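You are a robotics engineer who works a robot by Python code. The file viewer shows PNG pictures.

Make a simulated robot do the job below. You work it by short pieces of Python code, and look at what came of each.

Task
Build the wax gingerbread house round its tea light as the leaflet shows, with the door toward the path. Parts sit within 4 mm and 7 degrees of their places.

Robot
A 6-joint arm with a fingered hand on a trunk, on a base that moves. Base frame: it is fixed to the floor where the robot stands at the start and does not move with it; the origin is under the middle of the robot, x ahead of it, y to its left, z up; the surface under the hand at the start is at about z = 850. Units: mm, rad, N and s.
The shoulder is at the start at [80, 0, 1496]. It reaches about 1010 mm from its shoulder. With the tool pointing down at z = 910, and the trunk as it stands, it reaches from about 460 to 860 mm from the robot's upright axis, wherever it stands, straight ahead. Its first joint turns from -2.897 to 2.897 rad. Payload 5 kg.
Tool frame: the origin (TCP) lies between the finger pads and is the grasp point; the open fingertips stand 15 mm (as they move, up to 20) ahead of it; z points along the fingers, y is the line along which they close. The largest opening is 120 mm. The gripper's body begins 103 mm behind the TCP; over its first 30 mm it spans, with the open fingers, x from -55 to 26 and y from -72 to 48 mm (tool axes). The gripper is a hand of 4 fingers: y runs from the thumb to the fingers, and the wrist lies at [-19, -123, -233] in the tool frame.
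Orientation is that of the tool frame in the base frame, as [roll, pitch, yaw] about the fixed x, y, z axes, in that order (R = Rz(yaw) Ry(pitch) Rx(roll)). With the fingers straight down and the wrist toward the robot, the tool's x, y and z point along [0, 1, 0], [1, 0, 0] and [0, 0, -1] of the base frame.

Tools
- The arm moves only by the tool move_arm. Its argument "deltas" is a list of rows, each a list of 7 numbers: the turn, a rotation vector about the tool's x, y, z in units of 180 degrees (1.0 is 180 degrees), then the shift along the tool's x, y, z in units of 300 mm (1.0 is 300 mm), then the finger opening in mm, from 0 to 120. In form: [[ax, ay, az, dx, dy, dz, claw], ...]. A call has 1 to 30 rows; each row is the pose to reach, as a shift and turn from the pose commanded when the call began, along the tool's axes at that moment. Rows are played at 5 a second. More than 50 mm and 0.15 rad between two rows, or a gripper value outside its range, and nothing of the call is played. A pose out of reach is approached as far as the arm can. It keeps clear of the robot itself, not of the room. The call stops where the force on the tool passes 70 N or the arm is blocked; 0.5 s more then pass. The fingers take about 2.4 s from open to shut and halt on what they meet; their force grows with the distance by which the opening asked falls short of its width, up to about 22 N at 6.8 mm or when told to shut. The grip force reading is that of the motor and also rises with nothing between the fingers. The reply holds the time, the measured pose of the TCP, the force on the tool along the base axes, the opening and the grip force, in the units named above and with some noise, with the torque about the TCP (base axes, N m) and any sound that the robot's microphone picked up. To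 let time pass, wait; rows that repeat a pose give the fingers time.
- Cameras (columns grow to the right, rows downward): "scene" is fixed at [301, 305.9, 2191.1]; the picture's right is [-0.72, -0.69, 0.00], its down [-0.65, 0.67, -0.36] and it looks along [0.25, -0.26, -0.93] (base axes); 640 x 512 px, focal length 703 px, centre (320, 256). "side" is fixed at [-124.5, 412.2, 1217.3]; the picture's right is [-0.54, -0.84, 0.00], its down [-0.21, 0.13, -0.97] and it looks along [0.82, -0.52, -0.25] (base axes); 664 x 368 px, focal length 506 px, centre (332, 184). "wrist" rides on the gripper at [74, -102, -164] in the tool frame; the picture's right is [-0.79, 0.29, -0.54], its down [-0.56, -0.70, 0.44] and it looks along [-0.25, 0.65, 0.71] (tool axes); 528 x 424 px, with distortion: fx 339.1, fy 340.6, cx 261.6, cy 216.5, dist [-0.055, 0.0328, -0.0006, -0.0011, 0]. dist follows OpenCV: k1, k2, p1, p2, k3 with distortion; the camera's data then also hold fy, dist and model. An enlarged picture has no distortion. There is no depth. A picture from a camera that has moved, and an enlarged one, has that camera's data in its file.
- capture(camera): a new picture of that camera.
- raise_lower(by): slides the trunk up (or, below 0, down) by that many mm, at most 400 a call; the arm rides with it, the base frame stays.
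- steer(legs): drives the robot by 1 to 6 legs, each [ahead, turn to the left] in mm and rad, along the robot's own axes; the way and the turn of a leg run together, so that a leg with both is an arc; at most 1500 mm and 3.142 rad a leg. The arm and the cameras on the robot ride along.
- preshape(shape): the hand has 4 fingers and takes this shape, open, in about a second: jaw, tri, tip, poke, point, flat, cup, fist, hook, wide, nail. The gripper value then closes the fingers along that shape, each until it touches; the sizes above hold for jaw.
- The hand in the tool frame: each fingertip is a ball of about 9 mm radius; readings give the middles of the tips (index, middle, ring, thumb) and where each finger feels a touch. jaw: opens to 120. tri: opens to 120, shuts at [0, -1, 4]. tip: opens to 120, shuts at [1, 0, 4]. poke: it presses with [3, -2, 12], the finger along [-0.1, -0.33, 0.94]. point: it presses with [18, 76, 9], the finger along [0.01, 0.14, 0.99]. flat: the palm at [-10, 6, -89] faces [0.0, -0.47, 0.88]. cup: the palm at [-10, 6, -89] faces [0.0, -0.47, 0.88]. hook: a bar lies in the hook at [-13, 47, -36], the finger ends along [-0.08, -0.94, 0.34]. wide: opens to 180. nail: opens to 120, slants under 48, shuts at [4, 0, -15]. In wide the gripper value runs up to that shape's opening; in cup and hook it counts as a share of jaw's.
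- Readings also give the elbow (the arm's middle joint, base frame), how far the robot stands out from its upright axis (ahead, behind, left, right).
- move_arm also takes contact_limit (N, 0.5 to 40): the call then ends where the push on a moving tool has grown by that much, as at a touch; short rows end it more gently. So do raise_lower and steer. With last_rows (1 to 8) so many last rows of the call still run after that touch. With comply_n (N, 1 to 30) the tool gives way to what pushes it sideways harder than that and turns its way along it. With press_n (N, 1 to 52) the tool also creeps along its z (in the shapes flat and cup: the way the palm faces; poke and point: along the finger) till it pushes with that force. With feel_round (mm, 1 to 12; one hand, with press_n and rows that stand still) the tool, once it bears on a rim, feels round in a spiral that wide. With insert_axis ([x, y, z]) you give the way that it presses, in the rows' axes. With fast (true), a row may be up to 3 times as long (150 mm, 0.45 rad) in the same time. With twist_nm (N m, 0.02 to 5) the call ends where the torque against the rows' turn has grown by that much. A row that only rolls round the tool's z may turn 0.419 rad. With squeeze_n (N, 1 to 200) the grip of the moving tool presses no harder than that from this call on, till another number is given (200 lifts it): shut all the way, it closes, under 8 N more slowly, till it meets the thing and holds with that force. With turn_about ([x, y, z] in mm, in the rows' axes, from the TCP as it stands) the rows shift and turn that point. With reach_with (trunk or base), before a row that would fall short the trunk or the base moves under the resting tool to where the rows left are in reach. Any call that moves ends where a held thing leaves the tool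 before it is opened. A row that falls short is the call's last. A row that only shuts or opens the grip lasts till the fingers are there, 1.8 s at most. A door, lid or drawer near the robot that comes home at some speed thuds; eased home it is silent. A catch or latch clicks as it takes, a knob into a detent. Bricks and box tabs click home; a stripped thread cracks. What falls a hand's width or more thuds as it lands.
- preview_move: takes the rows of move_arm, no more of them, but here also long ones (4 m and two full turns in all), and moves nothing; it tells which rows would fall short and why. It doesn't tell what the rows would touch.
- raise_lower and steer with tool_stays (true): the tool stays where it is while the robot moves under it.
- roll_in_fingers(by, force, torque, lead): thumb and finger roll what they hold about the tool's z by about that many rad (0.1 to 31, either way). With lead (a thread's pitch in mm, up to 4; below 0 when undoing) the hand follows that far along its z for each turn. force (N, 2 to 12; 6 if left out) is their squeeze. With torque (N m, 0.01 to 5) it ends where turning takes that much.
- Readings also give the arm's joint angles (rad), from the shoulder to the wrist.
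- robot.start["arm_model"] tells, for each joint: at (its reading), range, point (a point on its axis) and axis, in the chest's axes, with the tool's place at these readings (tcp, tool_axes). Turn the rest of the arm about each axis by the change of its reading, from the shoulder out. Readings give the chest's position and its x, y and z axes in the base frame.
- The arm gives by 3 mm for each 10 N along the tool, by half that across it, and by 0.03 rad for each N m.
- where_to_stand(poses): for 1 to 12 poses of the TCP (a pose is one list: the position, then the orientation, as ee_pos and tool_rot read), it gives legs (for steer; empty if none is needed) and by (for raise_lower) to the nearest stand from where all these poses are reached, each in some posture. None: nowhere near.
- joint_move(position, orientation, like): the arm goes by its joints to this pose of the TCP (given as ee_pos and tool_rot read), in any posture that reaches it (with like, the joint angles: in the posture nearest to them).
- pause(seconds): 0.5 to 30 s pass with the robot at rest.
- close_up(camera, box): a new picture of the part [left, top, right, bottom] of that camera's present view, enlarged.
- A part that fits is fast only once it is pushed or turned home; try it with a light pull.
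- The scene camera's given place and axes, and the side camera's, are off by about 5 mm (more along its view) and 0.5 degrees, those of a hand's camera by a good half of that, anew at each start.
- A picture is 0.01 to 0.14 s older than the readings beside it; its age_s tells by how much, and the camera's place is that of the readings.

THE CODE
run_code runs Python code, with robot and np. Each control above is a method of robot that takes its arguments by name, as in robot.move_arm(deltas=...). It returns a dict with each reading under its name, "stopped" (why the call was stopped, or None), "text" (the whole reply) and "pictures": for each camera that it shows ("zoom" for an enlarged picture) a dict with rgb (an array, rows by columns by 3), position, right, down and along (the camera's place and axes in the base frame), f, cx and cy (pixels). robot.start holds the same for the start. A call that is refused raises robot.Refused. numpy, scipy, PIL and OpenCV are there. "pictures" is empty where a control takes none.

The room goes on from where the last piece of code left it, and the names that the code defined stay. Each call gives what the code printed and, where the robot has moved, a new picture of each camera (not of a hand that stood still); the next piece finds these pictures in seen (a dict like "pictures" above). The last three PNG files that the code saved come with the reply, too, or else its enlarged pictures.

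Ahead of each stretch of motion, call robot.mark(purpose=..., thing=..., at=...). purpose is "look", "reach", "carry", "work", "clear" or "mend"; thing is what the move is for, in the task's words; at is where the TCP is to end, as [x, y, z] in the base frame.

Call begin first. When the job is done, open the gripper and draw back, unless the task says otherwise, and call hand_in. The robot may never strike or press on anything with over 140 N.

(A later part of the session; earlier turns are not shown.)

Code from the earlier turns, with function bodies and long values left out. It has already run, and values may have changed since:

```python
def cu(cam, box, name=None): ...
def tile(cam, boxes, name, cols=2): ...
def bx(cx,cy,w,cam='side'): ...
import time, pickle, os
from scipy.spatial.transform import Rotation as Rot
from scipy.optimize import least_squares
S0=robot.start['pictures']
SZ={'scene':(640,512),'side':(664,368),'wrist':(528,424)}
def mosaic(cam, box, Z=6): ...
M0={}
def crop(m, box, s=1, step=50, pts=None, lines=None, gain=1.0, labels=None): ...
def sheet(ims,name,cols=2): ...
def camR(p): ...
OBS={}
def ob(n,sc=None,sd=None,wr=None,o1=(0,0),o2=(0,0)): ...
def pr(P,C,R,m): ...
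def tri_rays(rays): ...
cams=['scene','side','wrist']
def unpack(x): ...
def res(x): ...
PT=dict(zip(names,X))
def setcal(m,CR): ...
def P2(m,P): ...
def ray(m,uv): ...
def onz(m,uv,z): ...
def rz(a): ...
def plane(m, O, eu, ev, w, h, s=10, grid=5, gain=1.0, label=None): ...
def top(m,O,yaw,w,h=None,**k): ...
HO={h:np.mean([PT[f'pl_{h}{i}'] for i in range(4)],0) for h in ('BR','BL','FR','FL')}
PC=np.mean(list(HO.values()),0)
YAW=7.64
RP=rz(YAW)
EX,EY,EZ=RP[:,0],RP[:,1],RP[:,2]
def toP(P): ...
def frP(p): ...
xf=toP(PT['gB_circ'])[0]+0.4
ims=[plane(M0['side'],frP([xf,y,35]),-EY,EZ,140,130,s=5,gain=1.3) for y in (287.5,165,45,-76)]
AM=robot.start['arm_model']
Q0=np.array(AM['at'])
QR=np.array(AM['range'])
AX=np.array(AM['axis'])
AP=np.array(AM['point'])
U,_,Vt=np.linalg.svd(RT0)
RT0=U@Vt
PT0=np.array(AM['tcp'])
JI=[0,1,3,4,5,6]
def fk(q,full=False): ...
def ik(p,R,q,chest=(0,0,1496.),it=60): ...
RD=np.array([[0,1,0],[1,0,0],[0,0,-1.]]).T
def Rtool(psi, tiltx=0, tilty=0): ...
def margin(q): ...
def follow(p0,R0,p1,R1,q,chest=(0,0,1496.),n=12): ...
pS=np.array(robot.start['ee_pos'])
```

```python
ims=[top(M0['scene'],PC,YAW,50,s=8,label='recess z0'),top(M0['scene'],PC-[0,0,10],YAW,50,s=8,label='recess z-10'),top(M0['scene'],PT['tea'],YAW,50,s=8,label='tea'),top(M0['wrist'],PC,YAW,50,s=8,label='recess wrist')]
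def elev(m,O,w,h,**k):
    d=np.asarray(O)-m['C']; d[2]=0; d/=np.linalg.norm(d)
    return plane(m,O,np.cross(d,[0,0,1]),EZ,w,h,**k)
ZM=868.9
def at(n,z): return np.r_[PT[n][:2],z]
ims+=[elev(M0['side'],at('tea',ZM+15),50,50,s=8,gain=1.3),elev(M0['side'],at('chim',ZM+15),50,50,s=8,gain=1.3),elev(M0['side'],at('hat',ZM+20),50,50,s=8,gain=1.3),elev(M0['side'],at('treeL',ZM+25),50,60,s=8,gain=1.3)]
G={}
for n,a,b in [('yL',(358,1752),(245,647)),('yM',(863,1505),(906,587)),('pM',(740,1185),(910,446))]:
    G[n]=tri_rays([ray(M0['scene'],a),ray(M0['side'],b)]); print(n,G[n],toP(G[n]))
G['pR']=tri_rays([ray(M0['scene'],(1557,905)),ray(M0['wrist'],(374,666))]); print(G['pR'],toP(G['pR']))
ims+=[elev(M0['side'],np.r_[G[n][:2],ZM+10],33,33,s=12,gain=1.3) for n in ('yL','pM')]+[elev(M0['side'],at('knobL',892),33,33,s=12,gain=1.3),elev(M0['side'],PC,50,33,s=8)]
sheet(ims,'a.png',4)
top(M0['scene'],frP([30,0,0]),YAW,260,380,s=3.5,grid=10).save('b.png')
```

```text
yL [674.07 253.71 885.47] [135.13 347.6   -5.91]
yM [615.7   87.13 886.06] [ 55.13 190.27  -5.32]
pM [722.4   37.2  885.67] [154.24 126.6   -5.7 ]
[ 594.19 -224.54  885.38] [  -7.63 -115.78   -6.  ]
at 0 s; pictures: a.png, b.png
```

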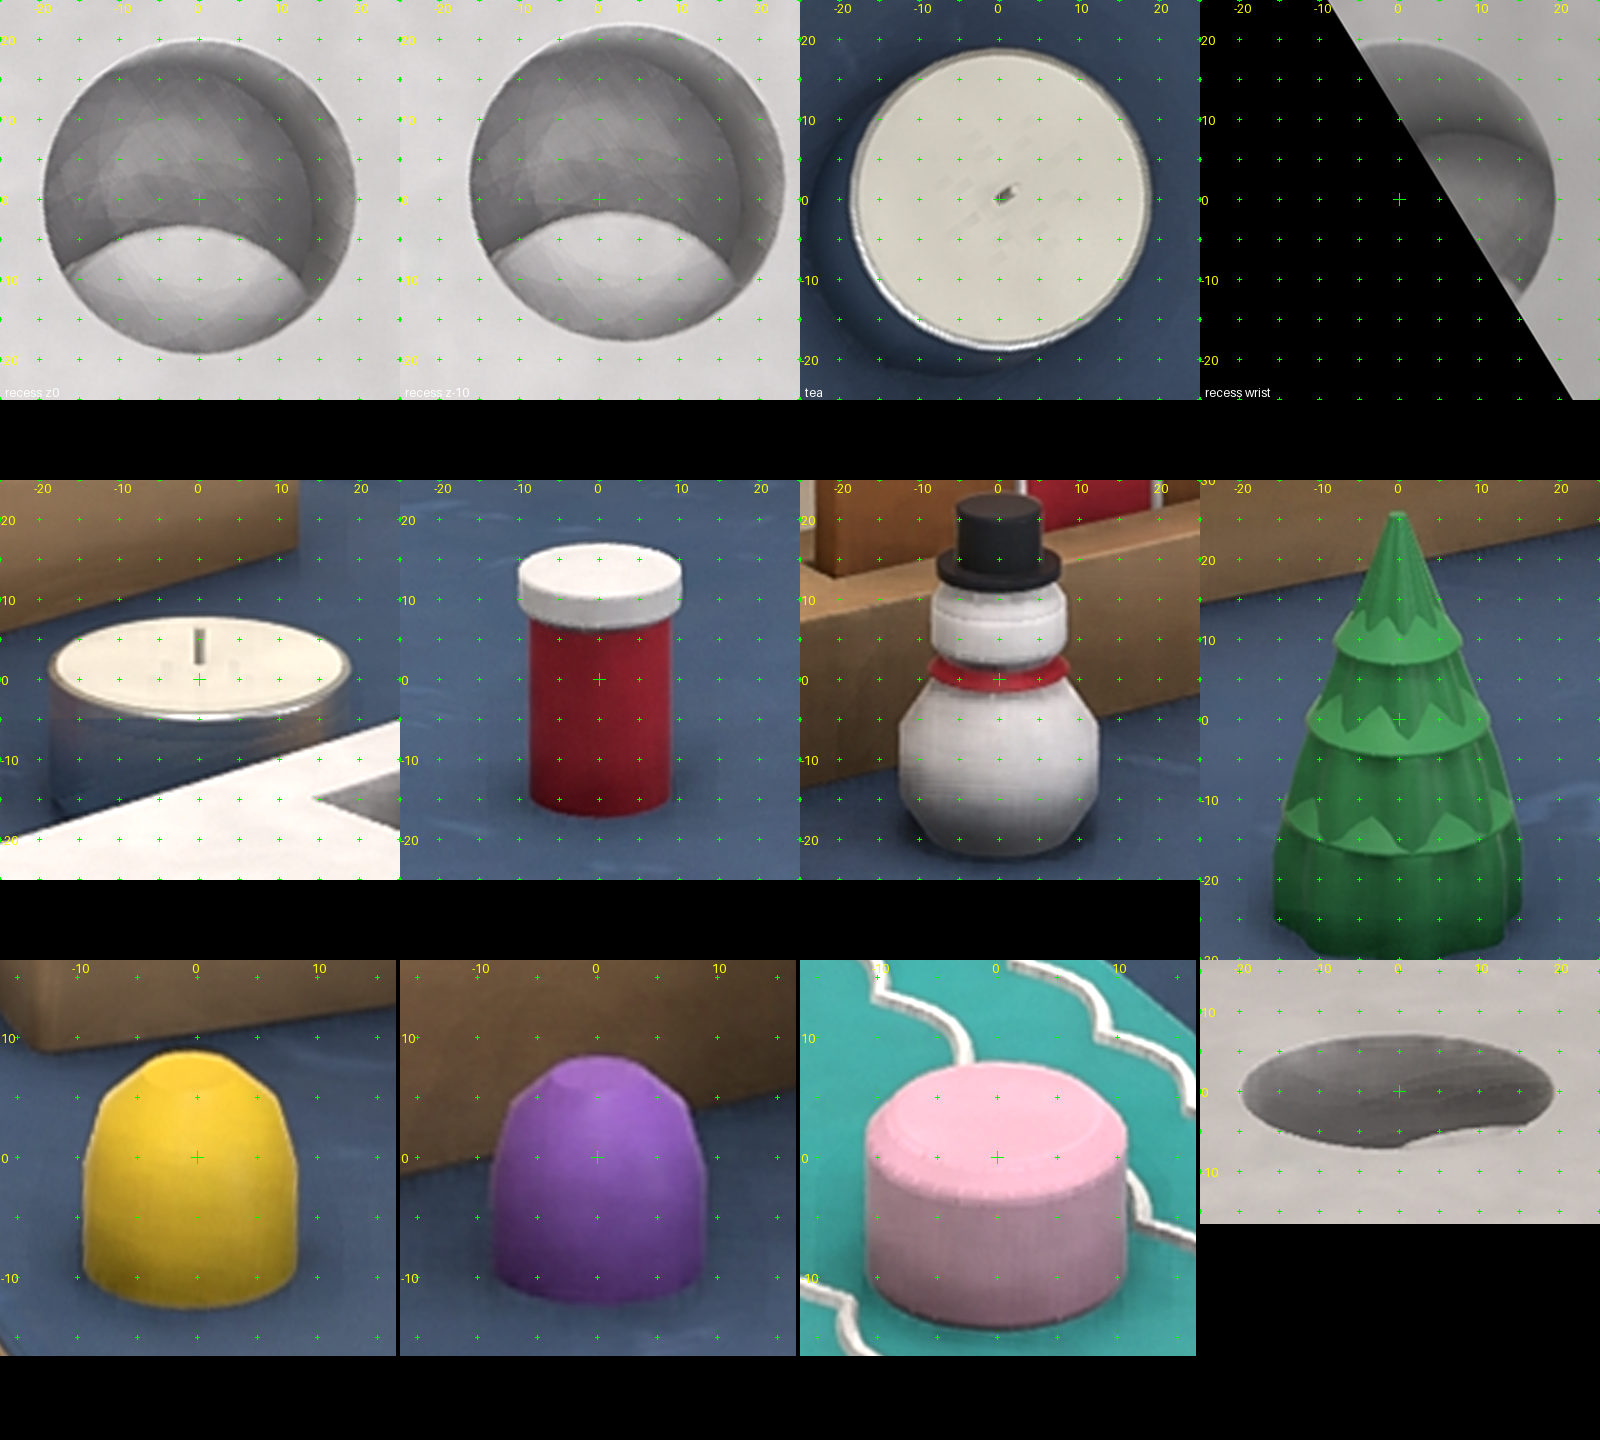

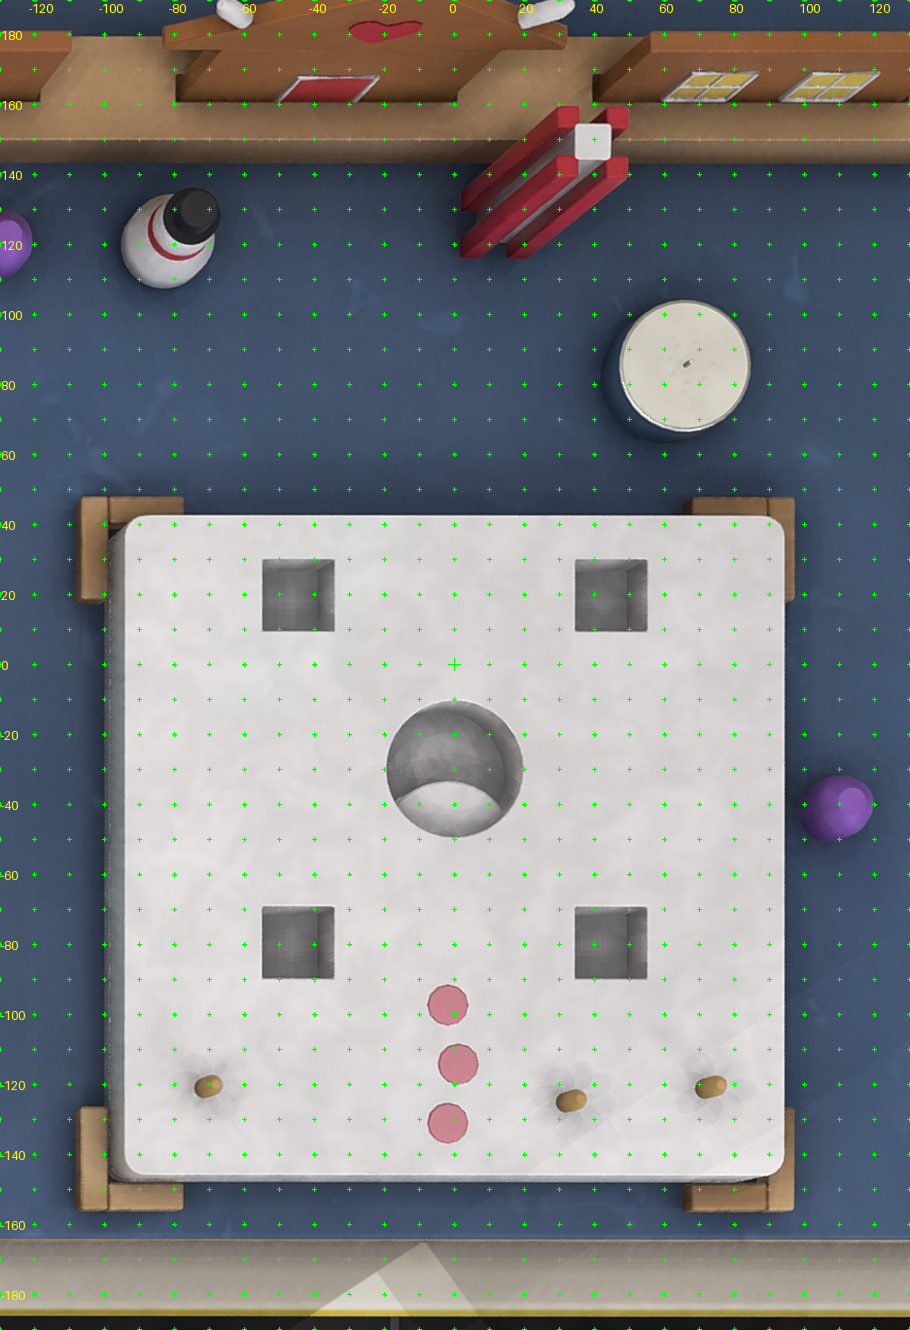

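```python
LOG=[]
def keep(r):
    global ST
    ST=r; LOG.append({k:v for k,v in r.items() if k!='pictures'}); return r
robot.mark(purpose='reach',thing='tea light',at=[711,-161,884])
r=keep(robot.preshape(shape='tip')); print(r['text'])
tile('side',[bx(545,70,230),bx(540,95,120)],'b.png',1)
```

```text
time_s: 0.9
ee_pos: [444.5, -397.2, 1105.1]
tool_rot: [3.141, 0.001, 1.573]
force: [0.5, 0.2, 1.3]
wrist_torque: [-0.06, -0.01, 0.02]
opening: 116.0
grasp_force: 0.0
shape: tip
fingertips: [[0.9, 64.4, 4.7], [-12.3, -4.2, -48.7], [-32.6, -8.1, -62.8], [-0.2, -70.4, 2.4]]
joint angles: [1.045, 0.421, 0.0, 1.878, 0.579, -1.883, -0.745]
elbow: [179.7, -173.2, 1142.3]
trunk travel left (down, up): [-775.0, 65.0]
robot x, y, heading: [0.9, -1.3, -0.001]
stands out: [520.0, 296.0, 338.0, 472.0]
chest position: [-1.0, -0.1, 1495.8]
chest axes: [[1.0, 0.0, 0.0], [0.0, 1.0, 0.0001], [0.0, -0.0001, 1.0]]
at 1 s; pictures: scene, wrist, side, b.png
```

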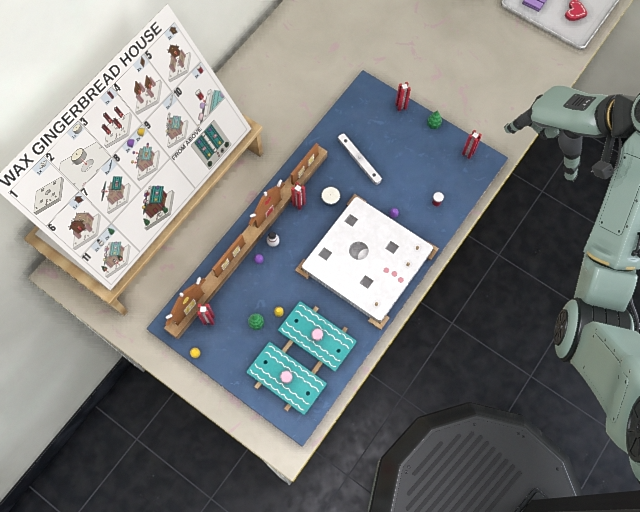

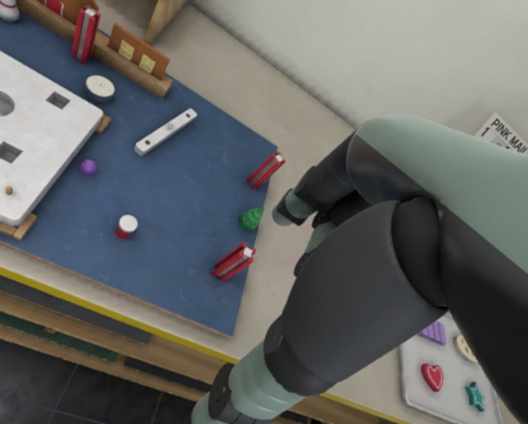

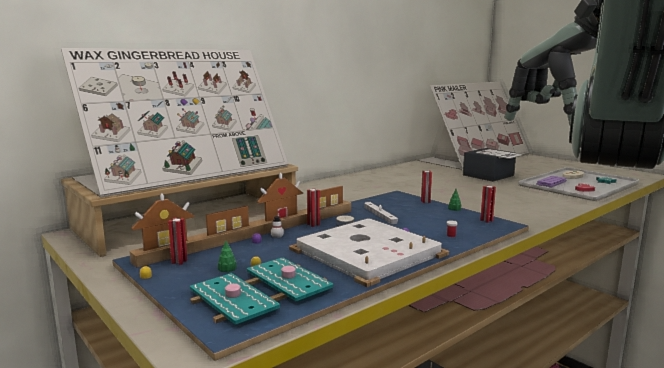

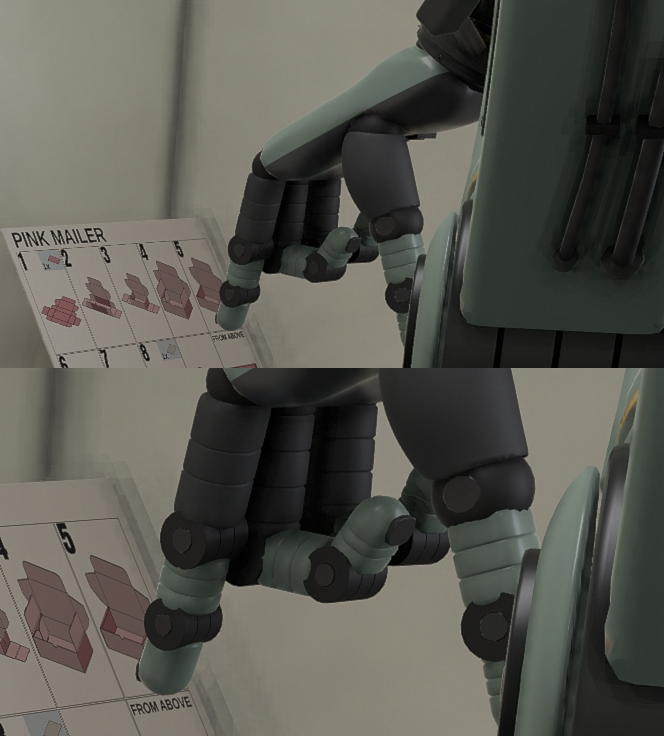

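```python
def pose(r=None):
    r=r or ST
    return np.array(r['ee_pos'],float),Rot.from_euler('xyz',r['tool_rot']).as_matrix()
def Rp(phi,tx=0,ty=0): return Rtool(YAW+phi,tx,ty)
GR=[120.]
def plan(wps,v=42,w=0.125,acc=12,blend=40,start=None,vend=0,go=10.):
    p0,R0=start or pose()
    K=[np.r_[p0,0,0,0,GR[0]]]; bl=[0]
    for wp in wps:
        p,R,g=wp[:3]
        K.append(np.r_[K[-1][:3] if p is None else p, K[-1][3:6] if R is None else Rot.from_matrix(R0.T@R).as_rotvec(), K[-1][6] if g is None else g]); bl.append(wp[3] if len(wp)>3 else blend)
    K=np.array(K)
    def ln(d): return np.maximum(np.maximum(np.linalg.norm(d[...,:3],axis=-1),np.linalg.norm(d[...,3:6],axis=-1)*v/w),np.abs(d[...,6])*v/go)
    D=[K[0]]
    for i in range(1,len(K)-1):
        la,lb=np.linalg.norm((K[i]-K[i-1])[:3]),np.linalg.norm((K[i+1]-K[i])[:3])
        a=K[i]+(K[i-1]-K[i])*min(bl[i]/max(la,1e-6),0.5 if i>1 else 0.9); b=K[i]+(K[i+1]-K[i])*min(bl[i]/max(lb,1e-6),0.5 if i<len(K)-2 else 0.9)
        for s in np.linspace(0,1,15): D.append((1-s)**2*a+2*s*(1-s)*K[i]+s*s*b)
    D.append(K[-1]); D=np.array(D)
    S=np.r_[0,np.cumsum(ln(np.diff(D,axis=0))+1e-9)]; L=S[-1]
    ss=np.linspace(0,L,2001); sm=(ss[1:]+ss[:-1])/2
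    vv=np.minimum(v,np.minimum(np.sqrt(2*acc*sm),np.sqrt(vend**2+2*acc*0.7*(L-sm))))
    T=np.r_[0,np.cumsum(np.diff(ss)/vv)]; n=max(1,int(np.ceil(T[-1])))
    sr=np.interp(np.arange(1,n+1)*T[-1]/n,T,ss)
    X=np.array([np.interp(sr,S,D[:,k]) for k in range(7)]).T
    rows=[list(np.r_[x[3:6]/np.pi,(x[:3]-p0)@R0/300,np.clip(x[6],0,120)]) for x in X]
    poses=[(x[:3],R0@Rot.from_rotvec(x[3:6]).as_matrix(),x[6]) for x in X]
    return [[float(a) for a in r] for r in rows],poses
def ikcheck(poses,q=None,chest=None):
    q=np.array(ST['joint angles']) if q is None else q; chest=np.array(ST['chest position']) if chest is None else chest
    we=0;mm=9;dq=0
    for p,R,g in poses:
        q2,e=ik(p,R,q,chest); dq=max(dq,np.abs(q2-q).max()); q=q2; we=max(we,e); mm=min(mm,margin(q))
    return round(we,1),round(mm,2),round(dq,2),q
def brief(r):
    p,R=pose(r); e=Rot.from_matrix(RD.T@RP.T@R).as_rotvec()
    y=RP.T@R[:,1]; z=RP.T@R[:,2]
    print('t',r['time_s'],'pos',p,'P',toP(p),'phi %.2f'%np.degrees(np.arctan2(y[1],y[0])),'zdir',np.round(z,3).tolist(),'F',r['force'],'open',r['opening'],'gf',r['grasp_force'],'stopped',r['stopped'])
    t=r['fingertips']; print('   tips',t[0],t[1] if r['shape']!='tip' else '',t[3],'chest',r['chest position'],[l for l in r['text'].split('\n') if l.split(':')[0] not in ('time_s','ee_pos','tool_rot','force','wrist_torque','opening','grasp_force','shape','fingertips','joint angles','elbow','trunk travel left (down, up)','robot x, y, heading','stands out','chest position','chest axes')])
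def move(wps,dry=False,hold=0,kw={},**k):
    rows,poses=plan(wps,**k); rows+= [rows[-1]]*hold
    c=ikcheck(poses); print('rows',len(rows),'ik',c[:3])
    if dry:
        print(robot.preview_move(deltas=rows[:30])['text']); return poses
    assert len(rows)<=30 and c[0]<3, 'plan'
    r=keep(robot.move_arm(deltas=rows,**kw)); GR[0]=rows[-1][6]; brief(r); return r
tea=PT['tea'].copy()
wp=[(np.r_[tea[:2]-[25,20],1010],Rp(-30),55),(np.r_[tea[:2],935],Rp(-30),52)]
move(wp,dry=True,blend=80)
```

```text
rows 14 ik (np.float64(0.0), np.float64(0.14), np.float64(0.11))
every row is in reach
fingertips at the last pose, as now bent (base frame): [[771.0, -184.0, 930.0], [703.0, -170.0, 984.0], [691.0, -188.0, 998.0], [647.0, -134.0, 933.0]]
at 1 s; pictures: scene, wrist, side
```

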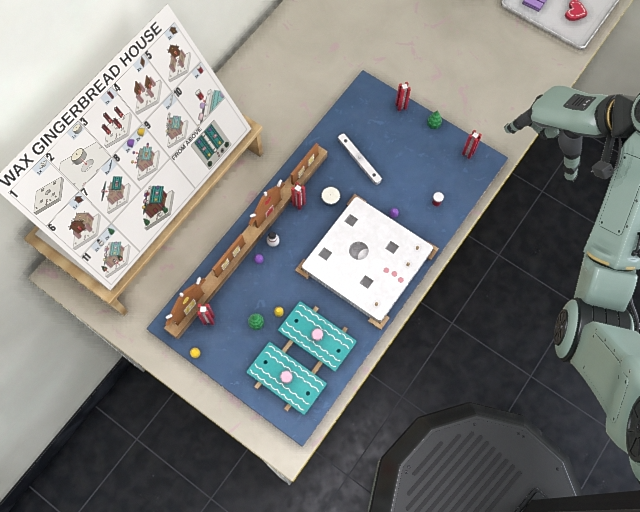

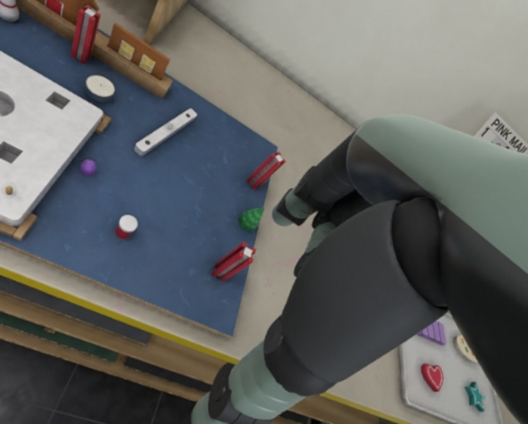

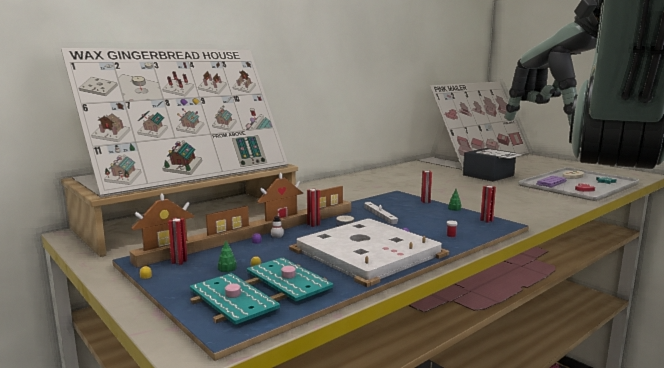

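```python
r=move(wp,blend=80)
print(r['pictures'].keys(), r.keys())
M1=mosaic('wrist',[0,0,400,424],3)
print(M1['rgb'].shape, M1['position'], ST['ee_pos'])
crop(M1,[0,0,M1['rgb'].shape[1],M1['rgb'].shape[0]],1,100,gain=1.2).save('a.png')
```

```text
rows 14 ik (np.float64(0.0), np.float64(0.14), np.float64(0.11))
t 4.1 pos [ 711.7 -160.7  933. ] P [117.32 -68.13  41.63] phi -30.03 zdir [-0.0, -0.003, -1.0] F [-0.9, 0.1, -0.7] open 49.7 gf 0.1 stopped None
   tips [0.3, 34.6, 4.4]  [0.3, -35.9, 3.3] chest [-0.7, 0.1, 1495.8] ["joints allow a turn about the tool's z of: [1.571, -1.571]"]
dict_keys([]) dict_keys(['stopped', 'text', 'time_s', 'ee_pos', 'tool_rot', 'force', 'wrist_torque', 'opening', 'grasp_force', 'shape', 'fingertips', 'joint angles', 'elbow', "joints allow a turn about the tool's z of", 'trunk travel left (down, up)', 'robot x, y, heading', 'stands out', 'chest position', 'chest axes', 'pictures'])
(1297, 1229, 3) [ 644.1  -53.8 1096.5] [711.7, -160.7, 933.0]
at 4 s; pictures: scene, wrist, side, a.png
```

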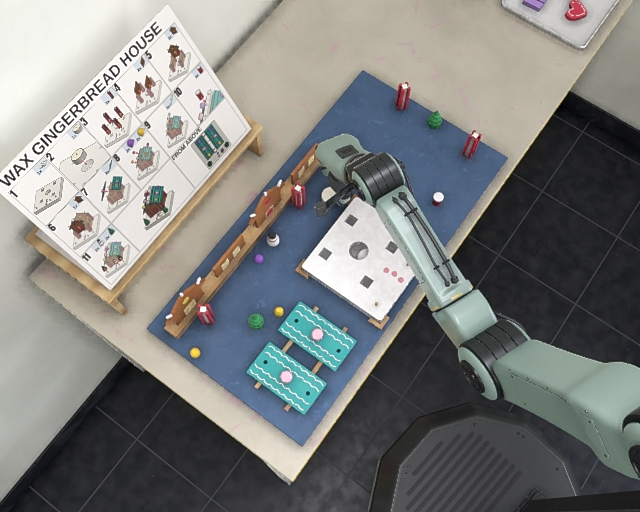

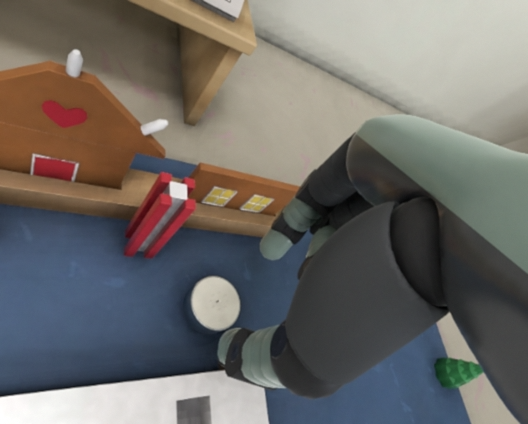

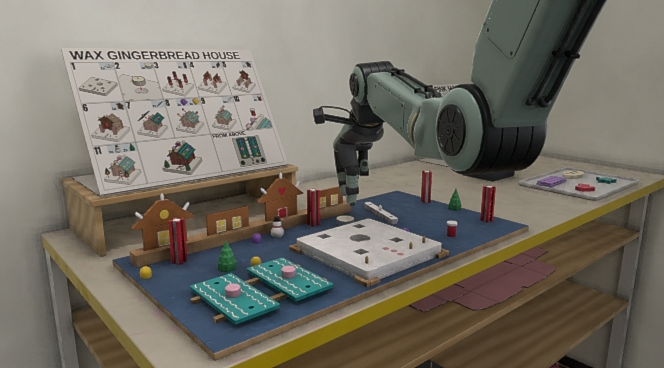

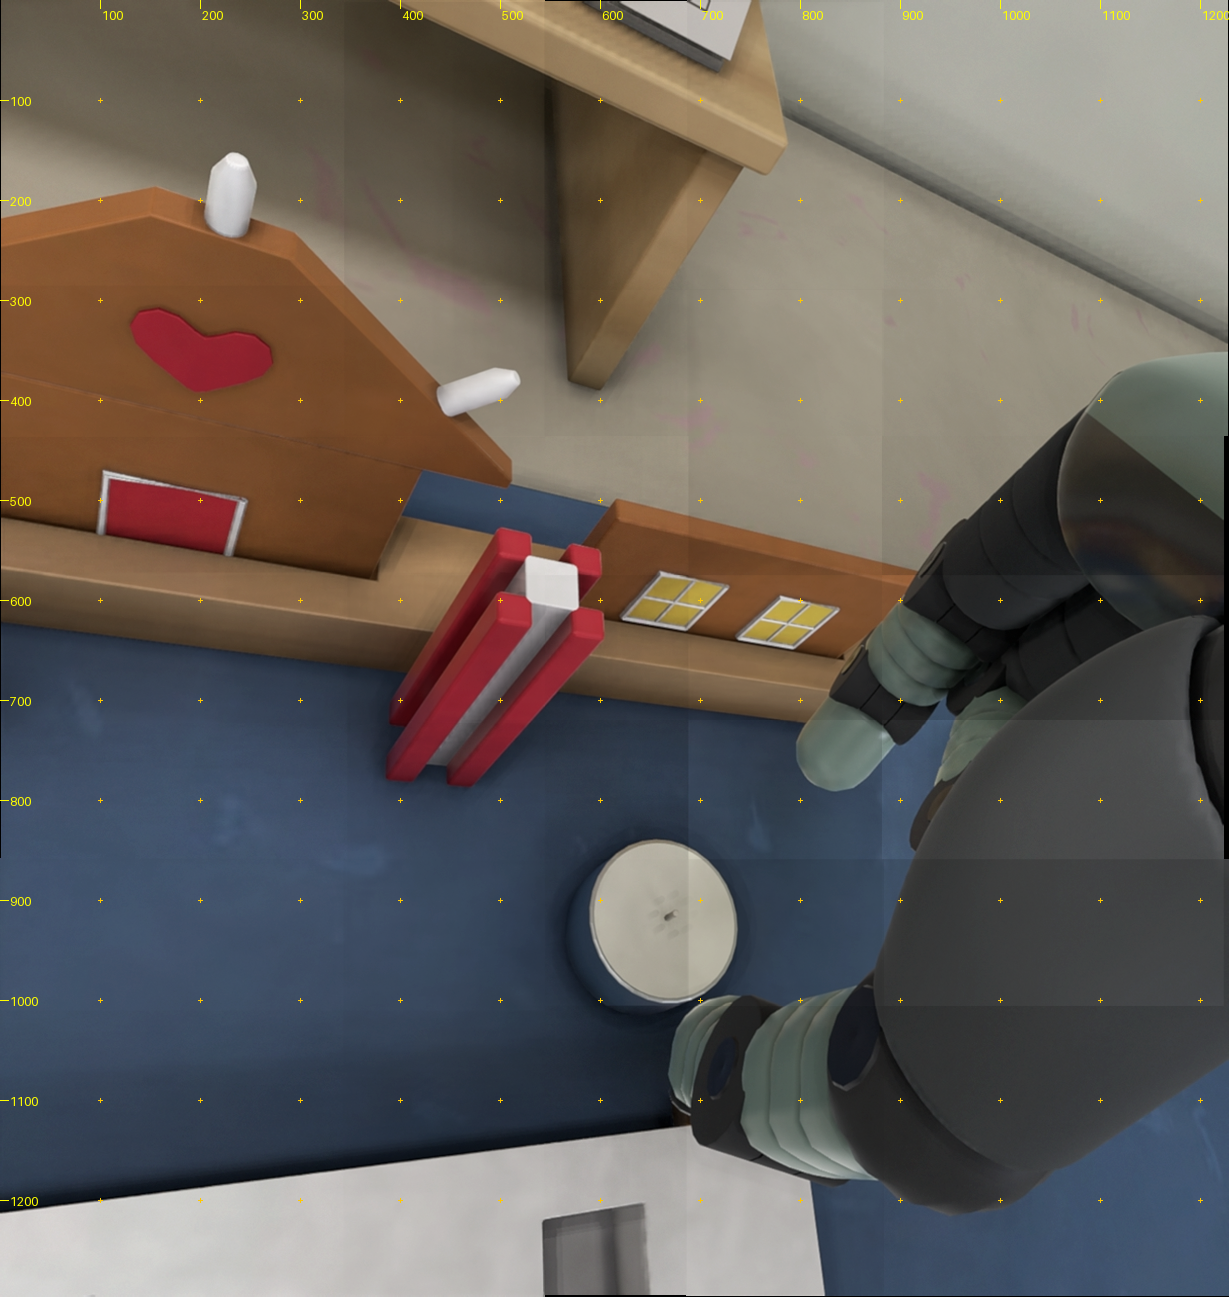

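```python
def snap(cam,box):
    r=robot.close_up(camera=cam,box=[float(b) for b in box]); m=dict(r['pictures']['zoom']); m['cam']=cam; m['st']={k:v for k,v in r.items() if k!='pictures'}
    return m
s1=snap('side',bx(352,195,664/6)); print(s1['st'])
w1=snap('wrist',bx(460,370,132,'wrist'))
w2=snap('wrist',bx(275,245,88,'wrist'))
r=robot.capture(camera='wrist'); print(r.keys()); print(r['text'])
sheet([crop(s1,[0,0,664,368],1,50,gain=1.4),crop(w1,[0,0,528,424],1,50,gain=1.2),crop(w2,[0,0,528,424],1,50,gain=1.2)],'a.png',2)
```

```text
{'stopped': None, 'text': '5.99 times; it has an f, cx and cy of its own', '5.99 times; it has an f, cx and cy of its own': ''}
dict_keys(['stopped', 'text', 'taken', 'pictures'])
taken
at 4 s; pictures: a.png
```

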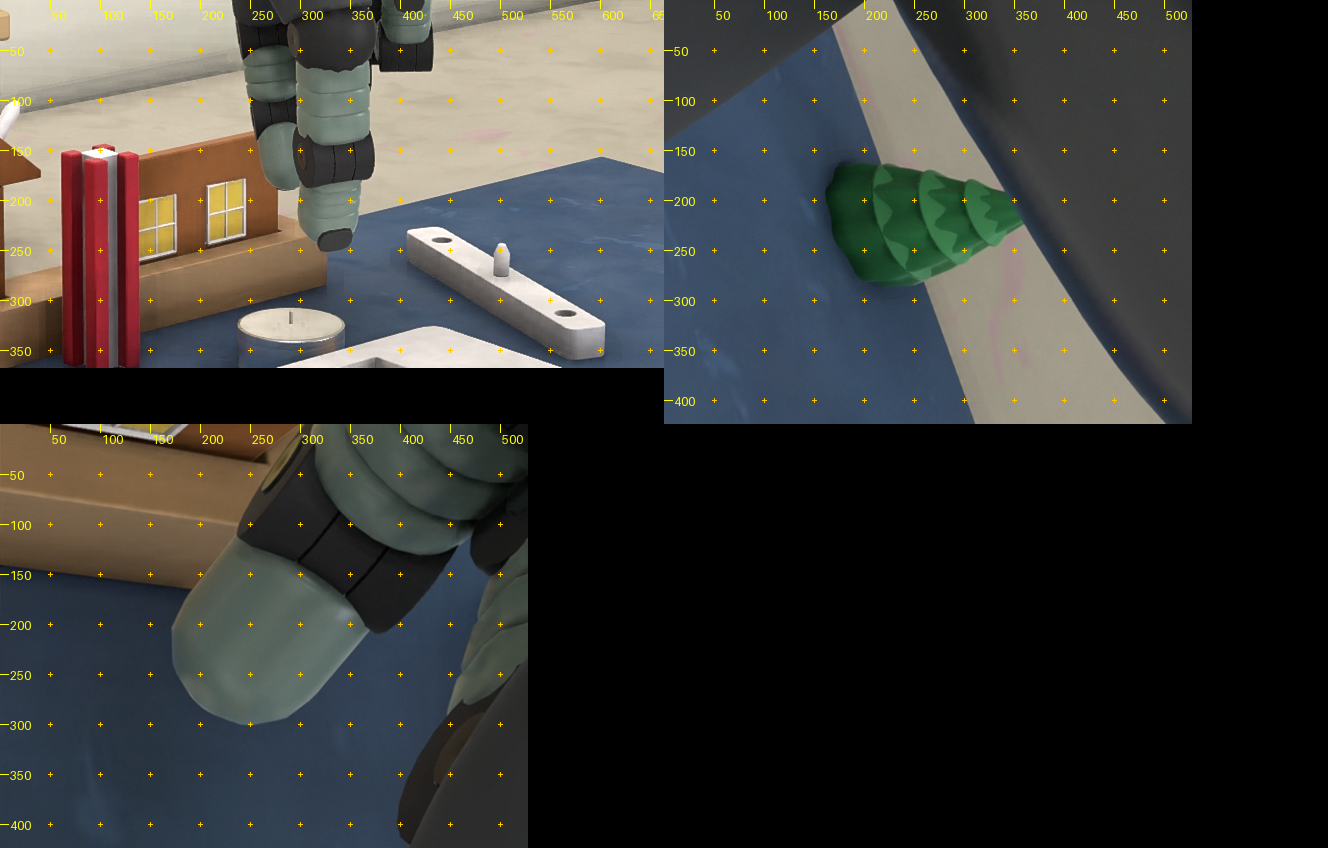

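```python
t=time.time()
ps=[robot.capture(camera='wrist')['pictures']['wrist'] for _ in range(8)]
print(time.time()-t)
for p in ps: print(p['position'],np.round(p['right'],4).tolist(),np.round(p['along'],4).tolist(),p['age_s'])
print(M1['position'],np.round(M1['right'],4).tolist(), w1['position'],w2['position'])
print(S0['wrist']['position'],M0['wrist']['position'])
p,R=pose(); print((ps[0]['position']-p)@R, np.round(R.T@camR(ps[0]),4).tolist())
p,R=pose(robot.start); print((S0['wrist']['position']-p)@R, np.round(R.T@camR(S0['wrist']),4).tolist())
print(fk(ST['joint angles'])[0]+ST['chest position'])
```

```text
4.676928997039795
[ 644.1  -53.8 1096.5] [-0.0353, -0.8391, 0.5428] [0.5092, -0.4824, -0.7127] 0.049
[ 644.1  -53.8 1096.5] [-0.0353, -0.8391, 0.5428] [0.5092, -0.4824, -0.7127] 0.049
[ 644.1  -53.8 1096.5] [-0.0353, -0.8391, 0.5428] [0.5092, -0.4824, -0.7127] 0.049
[ 644.1  -53.8 1096.5] [-0.0353, -0.8391, 0.5428] [0.5092, -0.4824, -0.7127] 0.049
[ 644.1  -53.8 1096.5] [-0.0353, -0.8391, 0.5428] [0.5092, -0.4824, -0.7127] 0.049
[ 644.1  -53.8 1096.5] [-0.0353, -0.8391, 0.5428] [0.5092, -0.4824, -0.7127] 0.049
[ 644.1  -53.8 1096.5] [-0.0353, -0.8391, 0.5428] [0.5092, -0.4824, -0.7127] 0.049
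[ 644.1  -53.8 1096.5] [-0.0353, -0.8391, 0.5428] [0.5092, -0.4824, -0.7127] 0.049
[ 644.1  -53.8 1096.5] [-0.0353, -0.8391, 0.5428] [ 644.1  -53.8 1096.5] [ 644.1  -53.8 1096.5]
[ 342.1 -323.2 1267.6] [ 342.1 -323.2 1267.6]
[  72.6  -102.96 -163.88] [[-0.7909, -0.5585, -0.25], [0.2879, -0.7001, 0.6534], [-0.54, 0.4449, 0.7145]]
[  74.06 -102.34 -162.73] [[-0.7907, -0.5573, -0.2535], [0.2864, -0.7026, 0.6514], [-0.5411, 0.4424, 0.7152]]
[ 711.32 -160.8   933.96]
at 4 s; pictures: none, as the robot has not moved
```

```python
A=(0,0)
OB2=[(n,M0[c],uv) for n in OBS for c,uv in OBS[n].items()]
M1['cam']='wrist'
for n,uv in [('tea',(665,918)),('post_C',(552,583)),('wR_win0',(676,603)),('wR_win1',(788,622)),('pl_BR3',(543,1220)),('pl_BR0',(645,1203)),('gF_pegT',(235,160)),('gF_pegR',(515,378))]: OB2.append((n,M1,np.array(uv)+.5))
OB2+=[('gF_pegT',M0['scene'],np.array([781.5,797.5])),('gF_pegT',M0['side'],np.array([1054.5,80.])),('gF_pegR',M0['scene'],np.array([876.,723.])),('gF_pegR',M0['side'],np.array([1167.,130.]))]
PT['gF_pegT']=tri_rays([ray(M0['scene'],(781.5,797.5)),ray(M0['side'],(1054.5,80))]); PT['gF_pegR']=tri_rays([ray(M0['scene'],(876,723)),ray(M0['side'],(1167,130))])
def BA(OB,extra=None,sp=0.5,sr=1.5,show=True):
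    names=sorted({o[0] for o in OB}); ni={n:i for i,n in enumerate(names)}
    wv=[]; 
    for o in OB:
        if o[1]['cam']=='wrist' and tuple(o[1]['position']) not in wv: wv.append(tuple(o[1]['position']))
    nw=len(wv)
    Rg={id(o[1]):camR(o[1]) for o in OB}
    def getcam(x,m):
        c=m['cam']; i=cams.index(c); R0=Rg.get(id(m)); R0=camR(m) if R0 is None else R0
        dR=Rot.from_rotvec(x[6*i+3:6*i+6]/1000).as_matrix()
        if c!='wrist': return m['position']+x[6*i:6*i+3],dR@R0
        C,R=m['position']+R0@x[12:15],R0@dR
        k=tuple(m['position'])
        if k in wv:
            j=18+6*wv.index(k); C=C+x[j:j+3]; R=Rot.from_rotvec(x[j+3:j+6]/1000).as_matrix()@R
        return C,R
    groups={}
    for o in OB: groups.setdefault(id(o[1]),[]).append(o)
    GG=[(g[0][1],np.array([ni[o[0]] for o in g]),np.array([o[2] for o in g]),np.array([o[3] if len(o)>3 else 0.8 for o in g])) for g in groups.values()]
    LV=[[ni[n] for n in names if n.startswith(g)] for g in ('pl_','mat_','post_','rf_','rid_')]
    def res(x):
        X=x[18+6*nw:].reshape(-1,3); r=[]
        for m,idx,uv,sg in GG: r.append(((pr(X[idx],*getcam(x,m),m)-uv)/sg[:,None]).ravel())
        r.append(x[:18]/np.array([4]*3+[6]*3+[4]*3+[6]*3+[2.2]*3+[3.3]*3)); r.append(x[18:18+6*nw]/np.tile([sp]*3+[sr]*3,nw))
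        for l in LV: r.append((X[l,2]-X[l,2].mean())/0.2)
        if extra: r.append(extra(lambda m:getcam(x,m),dict(zip(names,X))))
        return np.concatenate(r)
    s=least_squares(res,np.r_[np.zeros(18+6*nw),np.ravel([PT[n] for n in names])],loss='soft_l1',f_scale=1.5)
    x=s.x; P=dict(zip(names,x[18+6*nw:].reshape(-1,3)))
    if show: print(x[:18+6*nw].reshape(-1,6),s.cost)
    return x,P,(lambda m:getcam(x,m))
x,P,gc=BA(OB2)
for n,m,uv in OB2:
    if m is M1: print(n,P[n],pr(P[n],*gc(m),m)-uv)
print([ (n,P[n]) for n in ('mat_BR','mat_FL','pl_BR0','pl_FL2')])
p,R=pose(); ft=np.array(ST['fingertips'])@R.T+p
print('index in w2',pr(ft[0],*gc(w2),w2),'side idx,thumb',pr(ft[[0,3]],*gc(s1),s1))
```

```text
[[-0.82  1.19  5.18  4.76  4.22 -3.06]
 [-1.03  0.51 -0.7  -1.35  1.8   1.13]
 [ 0.53 -1.42  4.13 -1.09 -2.68 -6.79]
 [ 0.06  0.28 -0.02  0.4   0.41  0.6 ]
 [-0.03 -0.32 -0.03 -0.52  0.49  0.11]] 43.72392942407155
tea [ 716.8  -158.73  882.2 ] [ 0.85 -0.04]
post_C [ 754.87 -103.55  943.8 ] [ 0.54 -0.58]
wR_win0 [ 790.11 -148.4   901.59] [-0.86 -0.36]
wR_win1 [ 795.12 -181.92  901.64] [-0.07  0.48]
pl_BR3 [ 655.21 -133.44  887.99] [0.51 0.08]
pl_BR0 [ 657.99 -153.75  887.97] [-0.81  0.16]
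gF_pegT [779.02 -40.57 982.97] [-0.08  0.24]
gF_pegR [785.88 -88.   957.57] [-0.1   0.02]
[('mat_BR', array([ 883.82, -439.01,  865.53])), ('mat_FL', array([409.54, 239.35, 865.35])), ('pl_BR0', array([ 657.99, -153.75,  887.97])), ('pl_FL2', array([524.02, -60.88, 888.16]))]
index in w2 [233.39 222.62] side idx,thumb [[284.36 174.73]
 [326.09 226.63]]
at 4 s; pictures: none, as the robot has not moved
```

```python
FT=[]  # (picture, world point by readings, seen uv, sigma px)
FT+=[(w2,ft[0],np.array([252,222.]),(8,8)),(s1,ft[0],np.array([286,166.]),(2.5,6)),(s1,ft[3],np.array([328,225.]),(2.5,4))]
def extra(gc,P): return np.concatenate([(pr(X,*gc(m),m)-uv)/np.array(sg) for m,X,uv,sg in FT])
def recal(**k):
    global x,gc,PC,YAW,RP,EX,EY,ZM,HO
    x,P,gc=BA(OB2,extra,**k); PT.update(P)
    for m in {id(o[1]):o[1] for o in OB2}.values(): setcal(m,gc(m))
    HO={h:np.mean([PT[f'pl_{h}{i}'] for i in range(4)],0) for h in ('BR','BL','FR','FL')}
    PC=np.mean(list(HO.values()),0); ex=(HO['BR']+HO['BL']-HO['FR']-HO['FL'])/2; ey=(HO['BL']+HO['FL']-HO['FR']-HO['BR'])/2
    d=PT['mat_BL']+PT['mat_FL']-PT['mat_BR']-PT['mat_FR']
    YAW=np.degrees(np.arctan2(-d[0],d[1])); RP=rz(YAW); EX,EY=RP[:,0],RP[:,1]; ZM=np.mean([PT[n][2] for n in PT if n.startswith('mat_')])
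    print('PC',PC,'span',np.linalg.norm(ex),np.linalg.norm(ey),'yaw',YAW,np.degrees(np.arctan2(ex[1],ex[0])),'ZM',ZM)
recal()
print([ (pr(X,*gc(m),m)-uv) for m,X,uv,sg in FT])
print(PT['tea'],toP(PT['tea']))
def cal(m): return setcal(m,gc(m))
cal(s1);cal(w2)
# hand pose implied by the hand camera
MNT_p=np.array([74,-102.3,-163.6]); MNT_R=pose(robot.start)[1].T@camR(S0['wrist'])
def campose(m=None):
    m=m or robot.capture(camera='wrist')['pictures']['wrist']
    R=camR(m)@MNT_R.T; return m['position']-R@MNT_p,R
p,R=campose(); print(p,Rot.from_matrix(Rp(-30).T@R).as_rotvec()*1000)
```

```text
[[-0.77  1.87  4.68  5.01  4.34 -2.96]
 [-1.4   1.49 -1.84 -1.3   1.85  1.24]
 [-0.68 -1.2   4.78 -1.09 -2.89 -6.82]
 [ 0.12  0.25 -0.03  0.33  0.28  0.56]
 [-0.07 -0.21 -0.07 -0.38  0.6   0.16]] 44.805040074598764
PC [ 591.05 -106.51  886.69] span 99.806911352333 90.00296791423256 yaw 7.8225994044129115 7.862745789174563 ZM 864.0608072971899
[array([-5.66, -1.14]), array([0.44, 4.85]), array([ 0.26, -2.52])]
[ 716.96 -157.94  880.8 ] [117.73 -68.09  -5.89]
[ 711.3  -161.32  933.31] [-3.41 -0.85  0.62]
at 4 s; pictures: none, as the robot has not moved
```

```python
tea=PT['tea'].copy()
robot.mark(purpose='reach',thing='tea light',at=[float(tea[0]),float(tea[1]),882.])
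# pinch middle lies at tool [0.3,-0.6]
Rg=Rp(-30); tgt=np.r_[tea[:2],882.0]-Rg@np.array([0.3,-0.6,0])
r=move([(np.r_[tgt[:2],905],Rg,52),(tgt,Rg,52)],v=20,acc=6,blend=15)
def cp():
    p,R=campose(); print('campose',p,'P',toP(p),'vs read',p-pose()[0],Rot.from_matrix(R@pose()[1].T).as_rotvec()*1000); return p,R
cp()
def look(P,ws=88,ss=664/6,cs=640/6,which=('side','wrist','scene')):
    out={}
    for c in which:
        b=robot.capture(camera=c)['pictures'][c] if c=='wrist' else dict(S0[c])
        b=dict(b); b['cam']=c; cal(b); uv=P2(b,P); w={'wrist':ws,'side':ss,'scene':cs}[c]; W,H=SZ[c]; h=w*H/W
        u=np.clip(uv[0],w/2+.01,W-w/2-.01); v=np.clip(uv[1],h/2+.01,H-h/2-.01)
        out[c]=cal(snap(c,[u-w/2,v-h/2,u+w/2,v+h/2]))
    return out
def show(L,name='a.png',lines=None,pts=None,gain=1.25,s=1,cols=None,step=0):
    ims=[]
    for c,m in L.items():
        ims.append(crop(m,[0,0,m['rgb'].shape[1],m['rgb'].shape[0]],s,step,gain=gain if c!='scene' else 1,lines=[P2(m,np.array(l)) for l in lines] if lines is not None else None,pts=P2(m,np.array(pts)) if pts is not None else None))
    sheet(ims,name,cols or 2)
def circ(C,r,R=np.eye(3),n=40):
    a=np.linspace(0,2*np.pi,n+1); return np.asarray(C)+np.c_[r*np.cos(a),r*np.sin(a),0*a]@R.T
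def tips(r=None):
    r=r or ST; p,R=pose(r); return np.array(r['fingertips'])@R.T+p
L=look(tea,ws=150); show(L,lines=[circ(tea,19)],pts=tips()[[0,3]])
```

```text
rows 7 ik (np.float64(0.0), np.float64(0.87), np.float64(0.04))
t 5.9 pos [ 717.8 -158.5  883.8] P [118.49 -68.76  -2.89] phi -30.21 zdir [-0.004, 0.008, -1.0] F [0.1, -0.7, 0.2] open 50.1 gf 0.0 stopped None
   tips [0.3, 34.6, 4.4]  [0.3, -35.9, 3.3] chest [-1.0, -0.0, 1495.8] ["joints allow a turn about the tool's z of: [1.396, -1.222]"]
campose [ 716.66 -158.5   884.75] P [117.36 -68.61  -1.93] vs read [-1.14 -0.    0.95] [-5.07 -0.83  4.33]
at 6 s; pictures: scene, wrist, side, a.png
```

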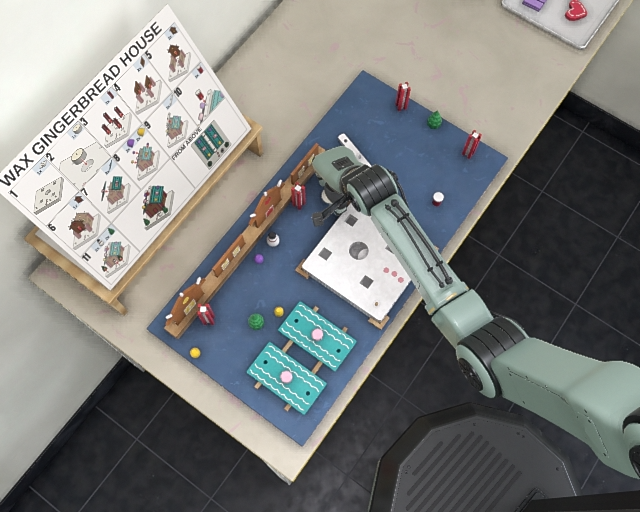

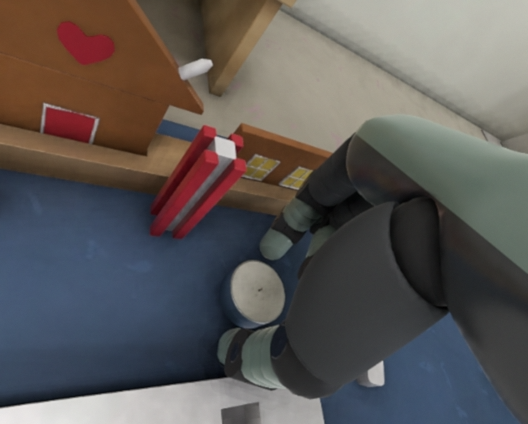

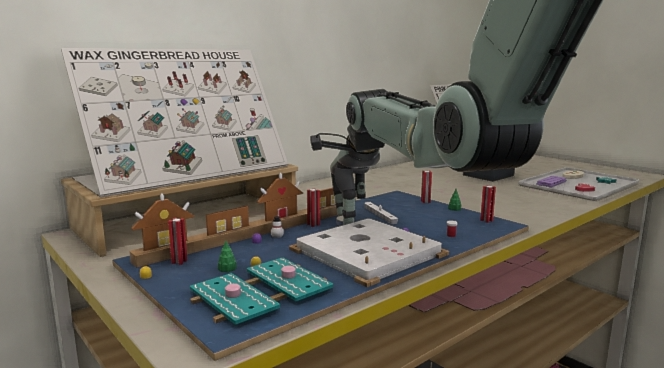

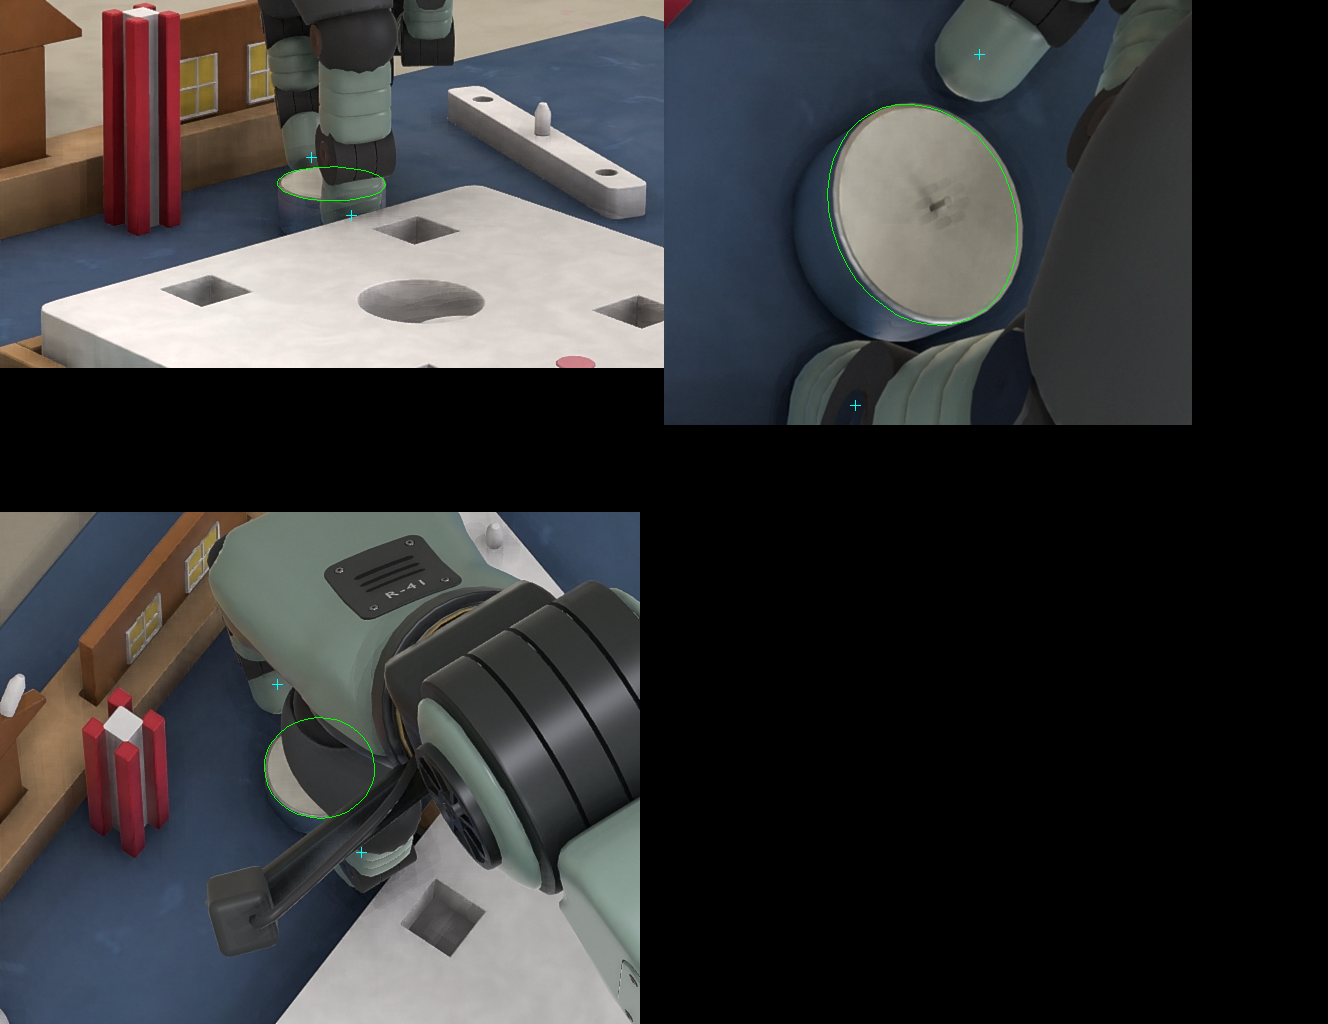

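```python
CMD=[np.array([717.0,-158.2,884.1]),Rp(-30.1)]
def rel(p,R,g):
    p0,R0=CMD
    return [float(a) for a in np.r_[Rot.from_matrix(R0.T@R).as_rotvec()/np.pi,(np.asarray(p)-p0)@R0/300,g]]
def play(poses,**kw):
    rows=[rel(*q) for q in poses]
    c=ikcheck(poses); print('rows',len(rows),'ik',[float(a) for a in c[:3]])
    assert len(rows)<=30 and c[0]<3, 'plan'
    r=keep(robot.move_arm(deltas=rows,**kw)); GR[0]=rows[-1][6]
    if r['stopped'] or 'press_n' in kw or 'comply_n' in kw: CMD[:]=pose(r)
    else: CMD[:]=[np.array(poses[-1][0],float),poses[-1][1]]
    brief(r); print('   err vs cmd',pose()[0]-CMD[0],Rot.from_matrix(pose()[1]@CMD[1].T).as_rotvec()*1000); return r
def path(wps,**k): return plan(wps,start=CMD,**k)[1]
p=CMD[0]+[0,0,-2.8]
r=play([(p,CMD[1],46),(p,CMD[1],0),(p,CMD[1],0)],squeeze_n=8)
cp()
L=look(tea,ws=150); show(L,lines=[circ(tea,19)],pts=tips()[[0,3]])
```

```text
rows 3 ik [0.0, 1.02, 0.02]
t 7.6 pos [ 716.2 -157.4  879.9] P [117.06 -67.45  -6.79] phi -30.15 zdir [-0.004, 0.008, -1.0] F [0.1, 0.0, 0.2] open 31.8 gf 7.5 stopped None
   tips [1.1, 22.4, 5.0]  [-0.6, -28.3, 3.8] chest [-0.9, -0.0, 1495.8] ['mean force: [-0.16, 0.04, -0.05]', 'touch: [[1.1, 17.1, 5.2], -, -, [0.1, -18.9, 3.4]]', "joints allow a turn about the tool's z of: [1.396, -1.396]"]
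   err vs cmd [-0.8  0.8 -1.4] [ 7.51  5.13 -0.96]
campose [ 716.68 -157.07  880.38] P [117.58 -67.19  -6.31] vs read [0.48 0.33 0.48] [-2.4  -1.03  3.22]
at 8 s; pictures: scene, wrist, side, a.png
```

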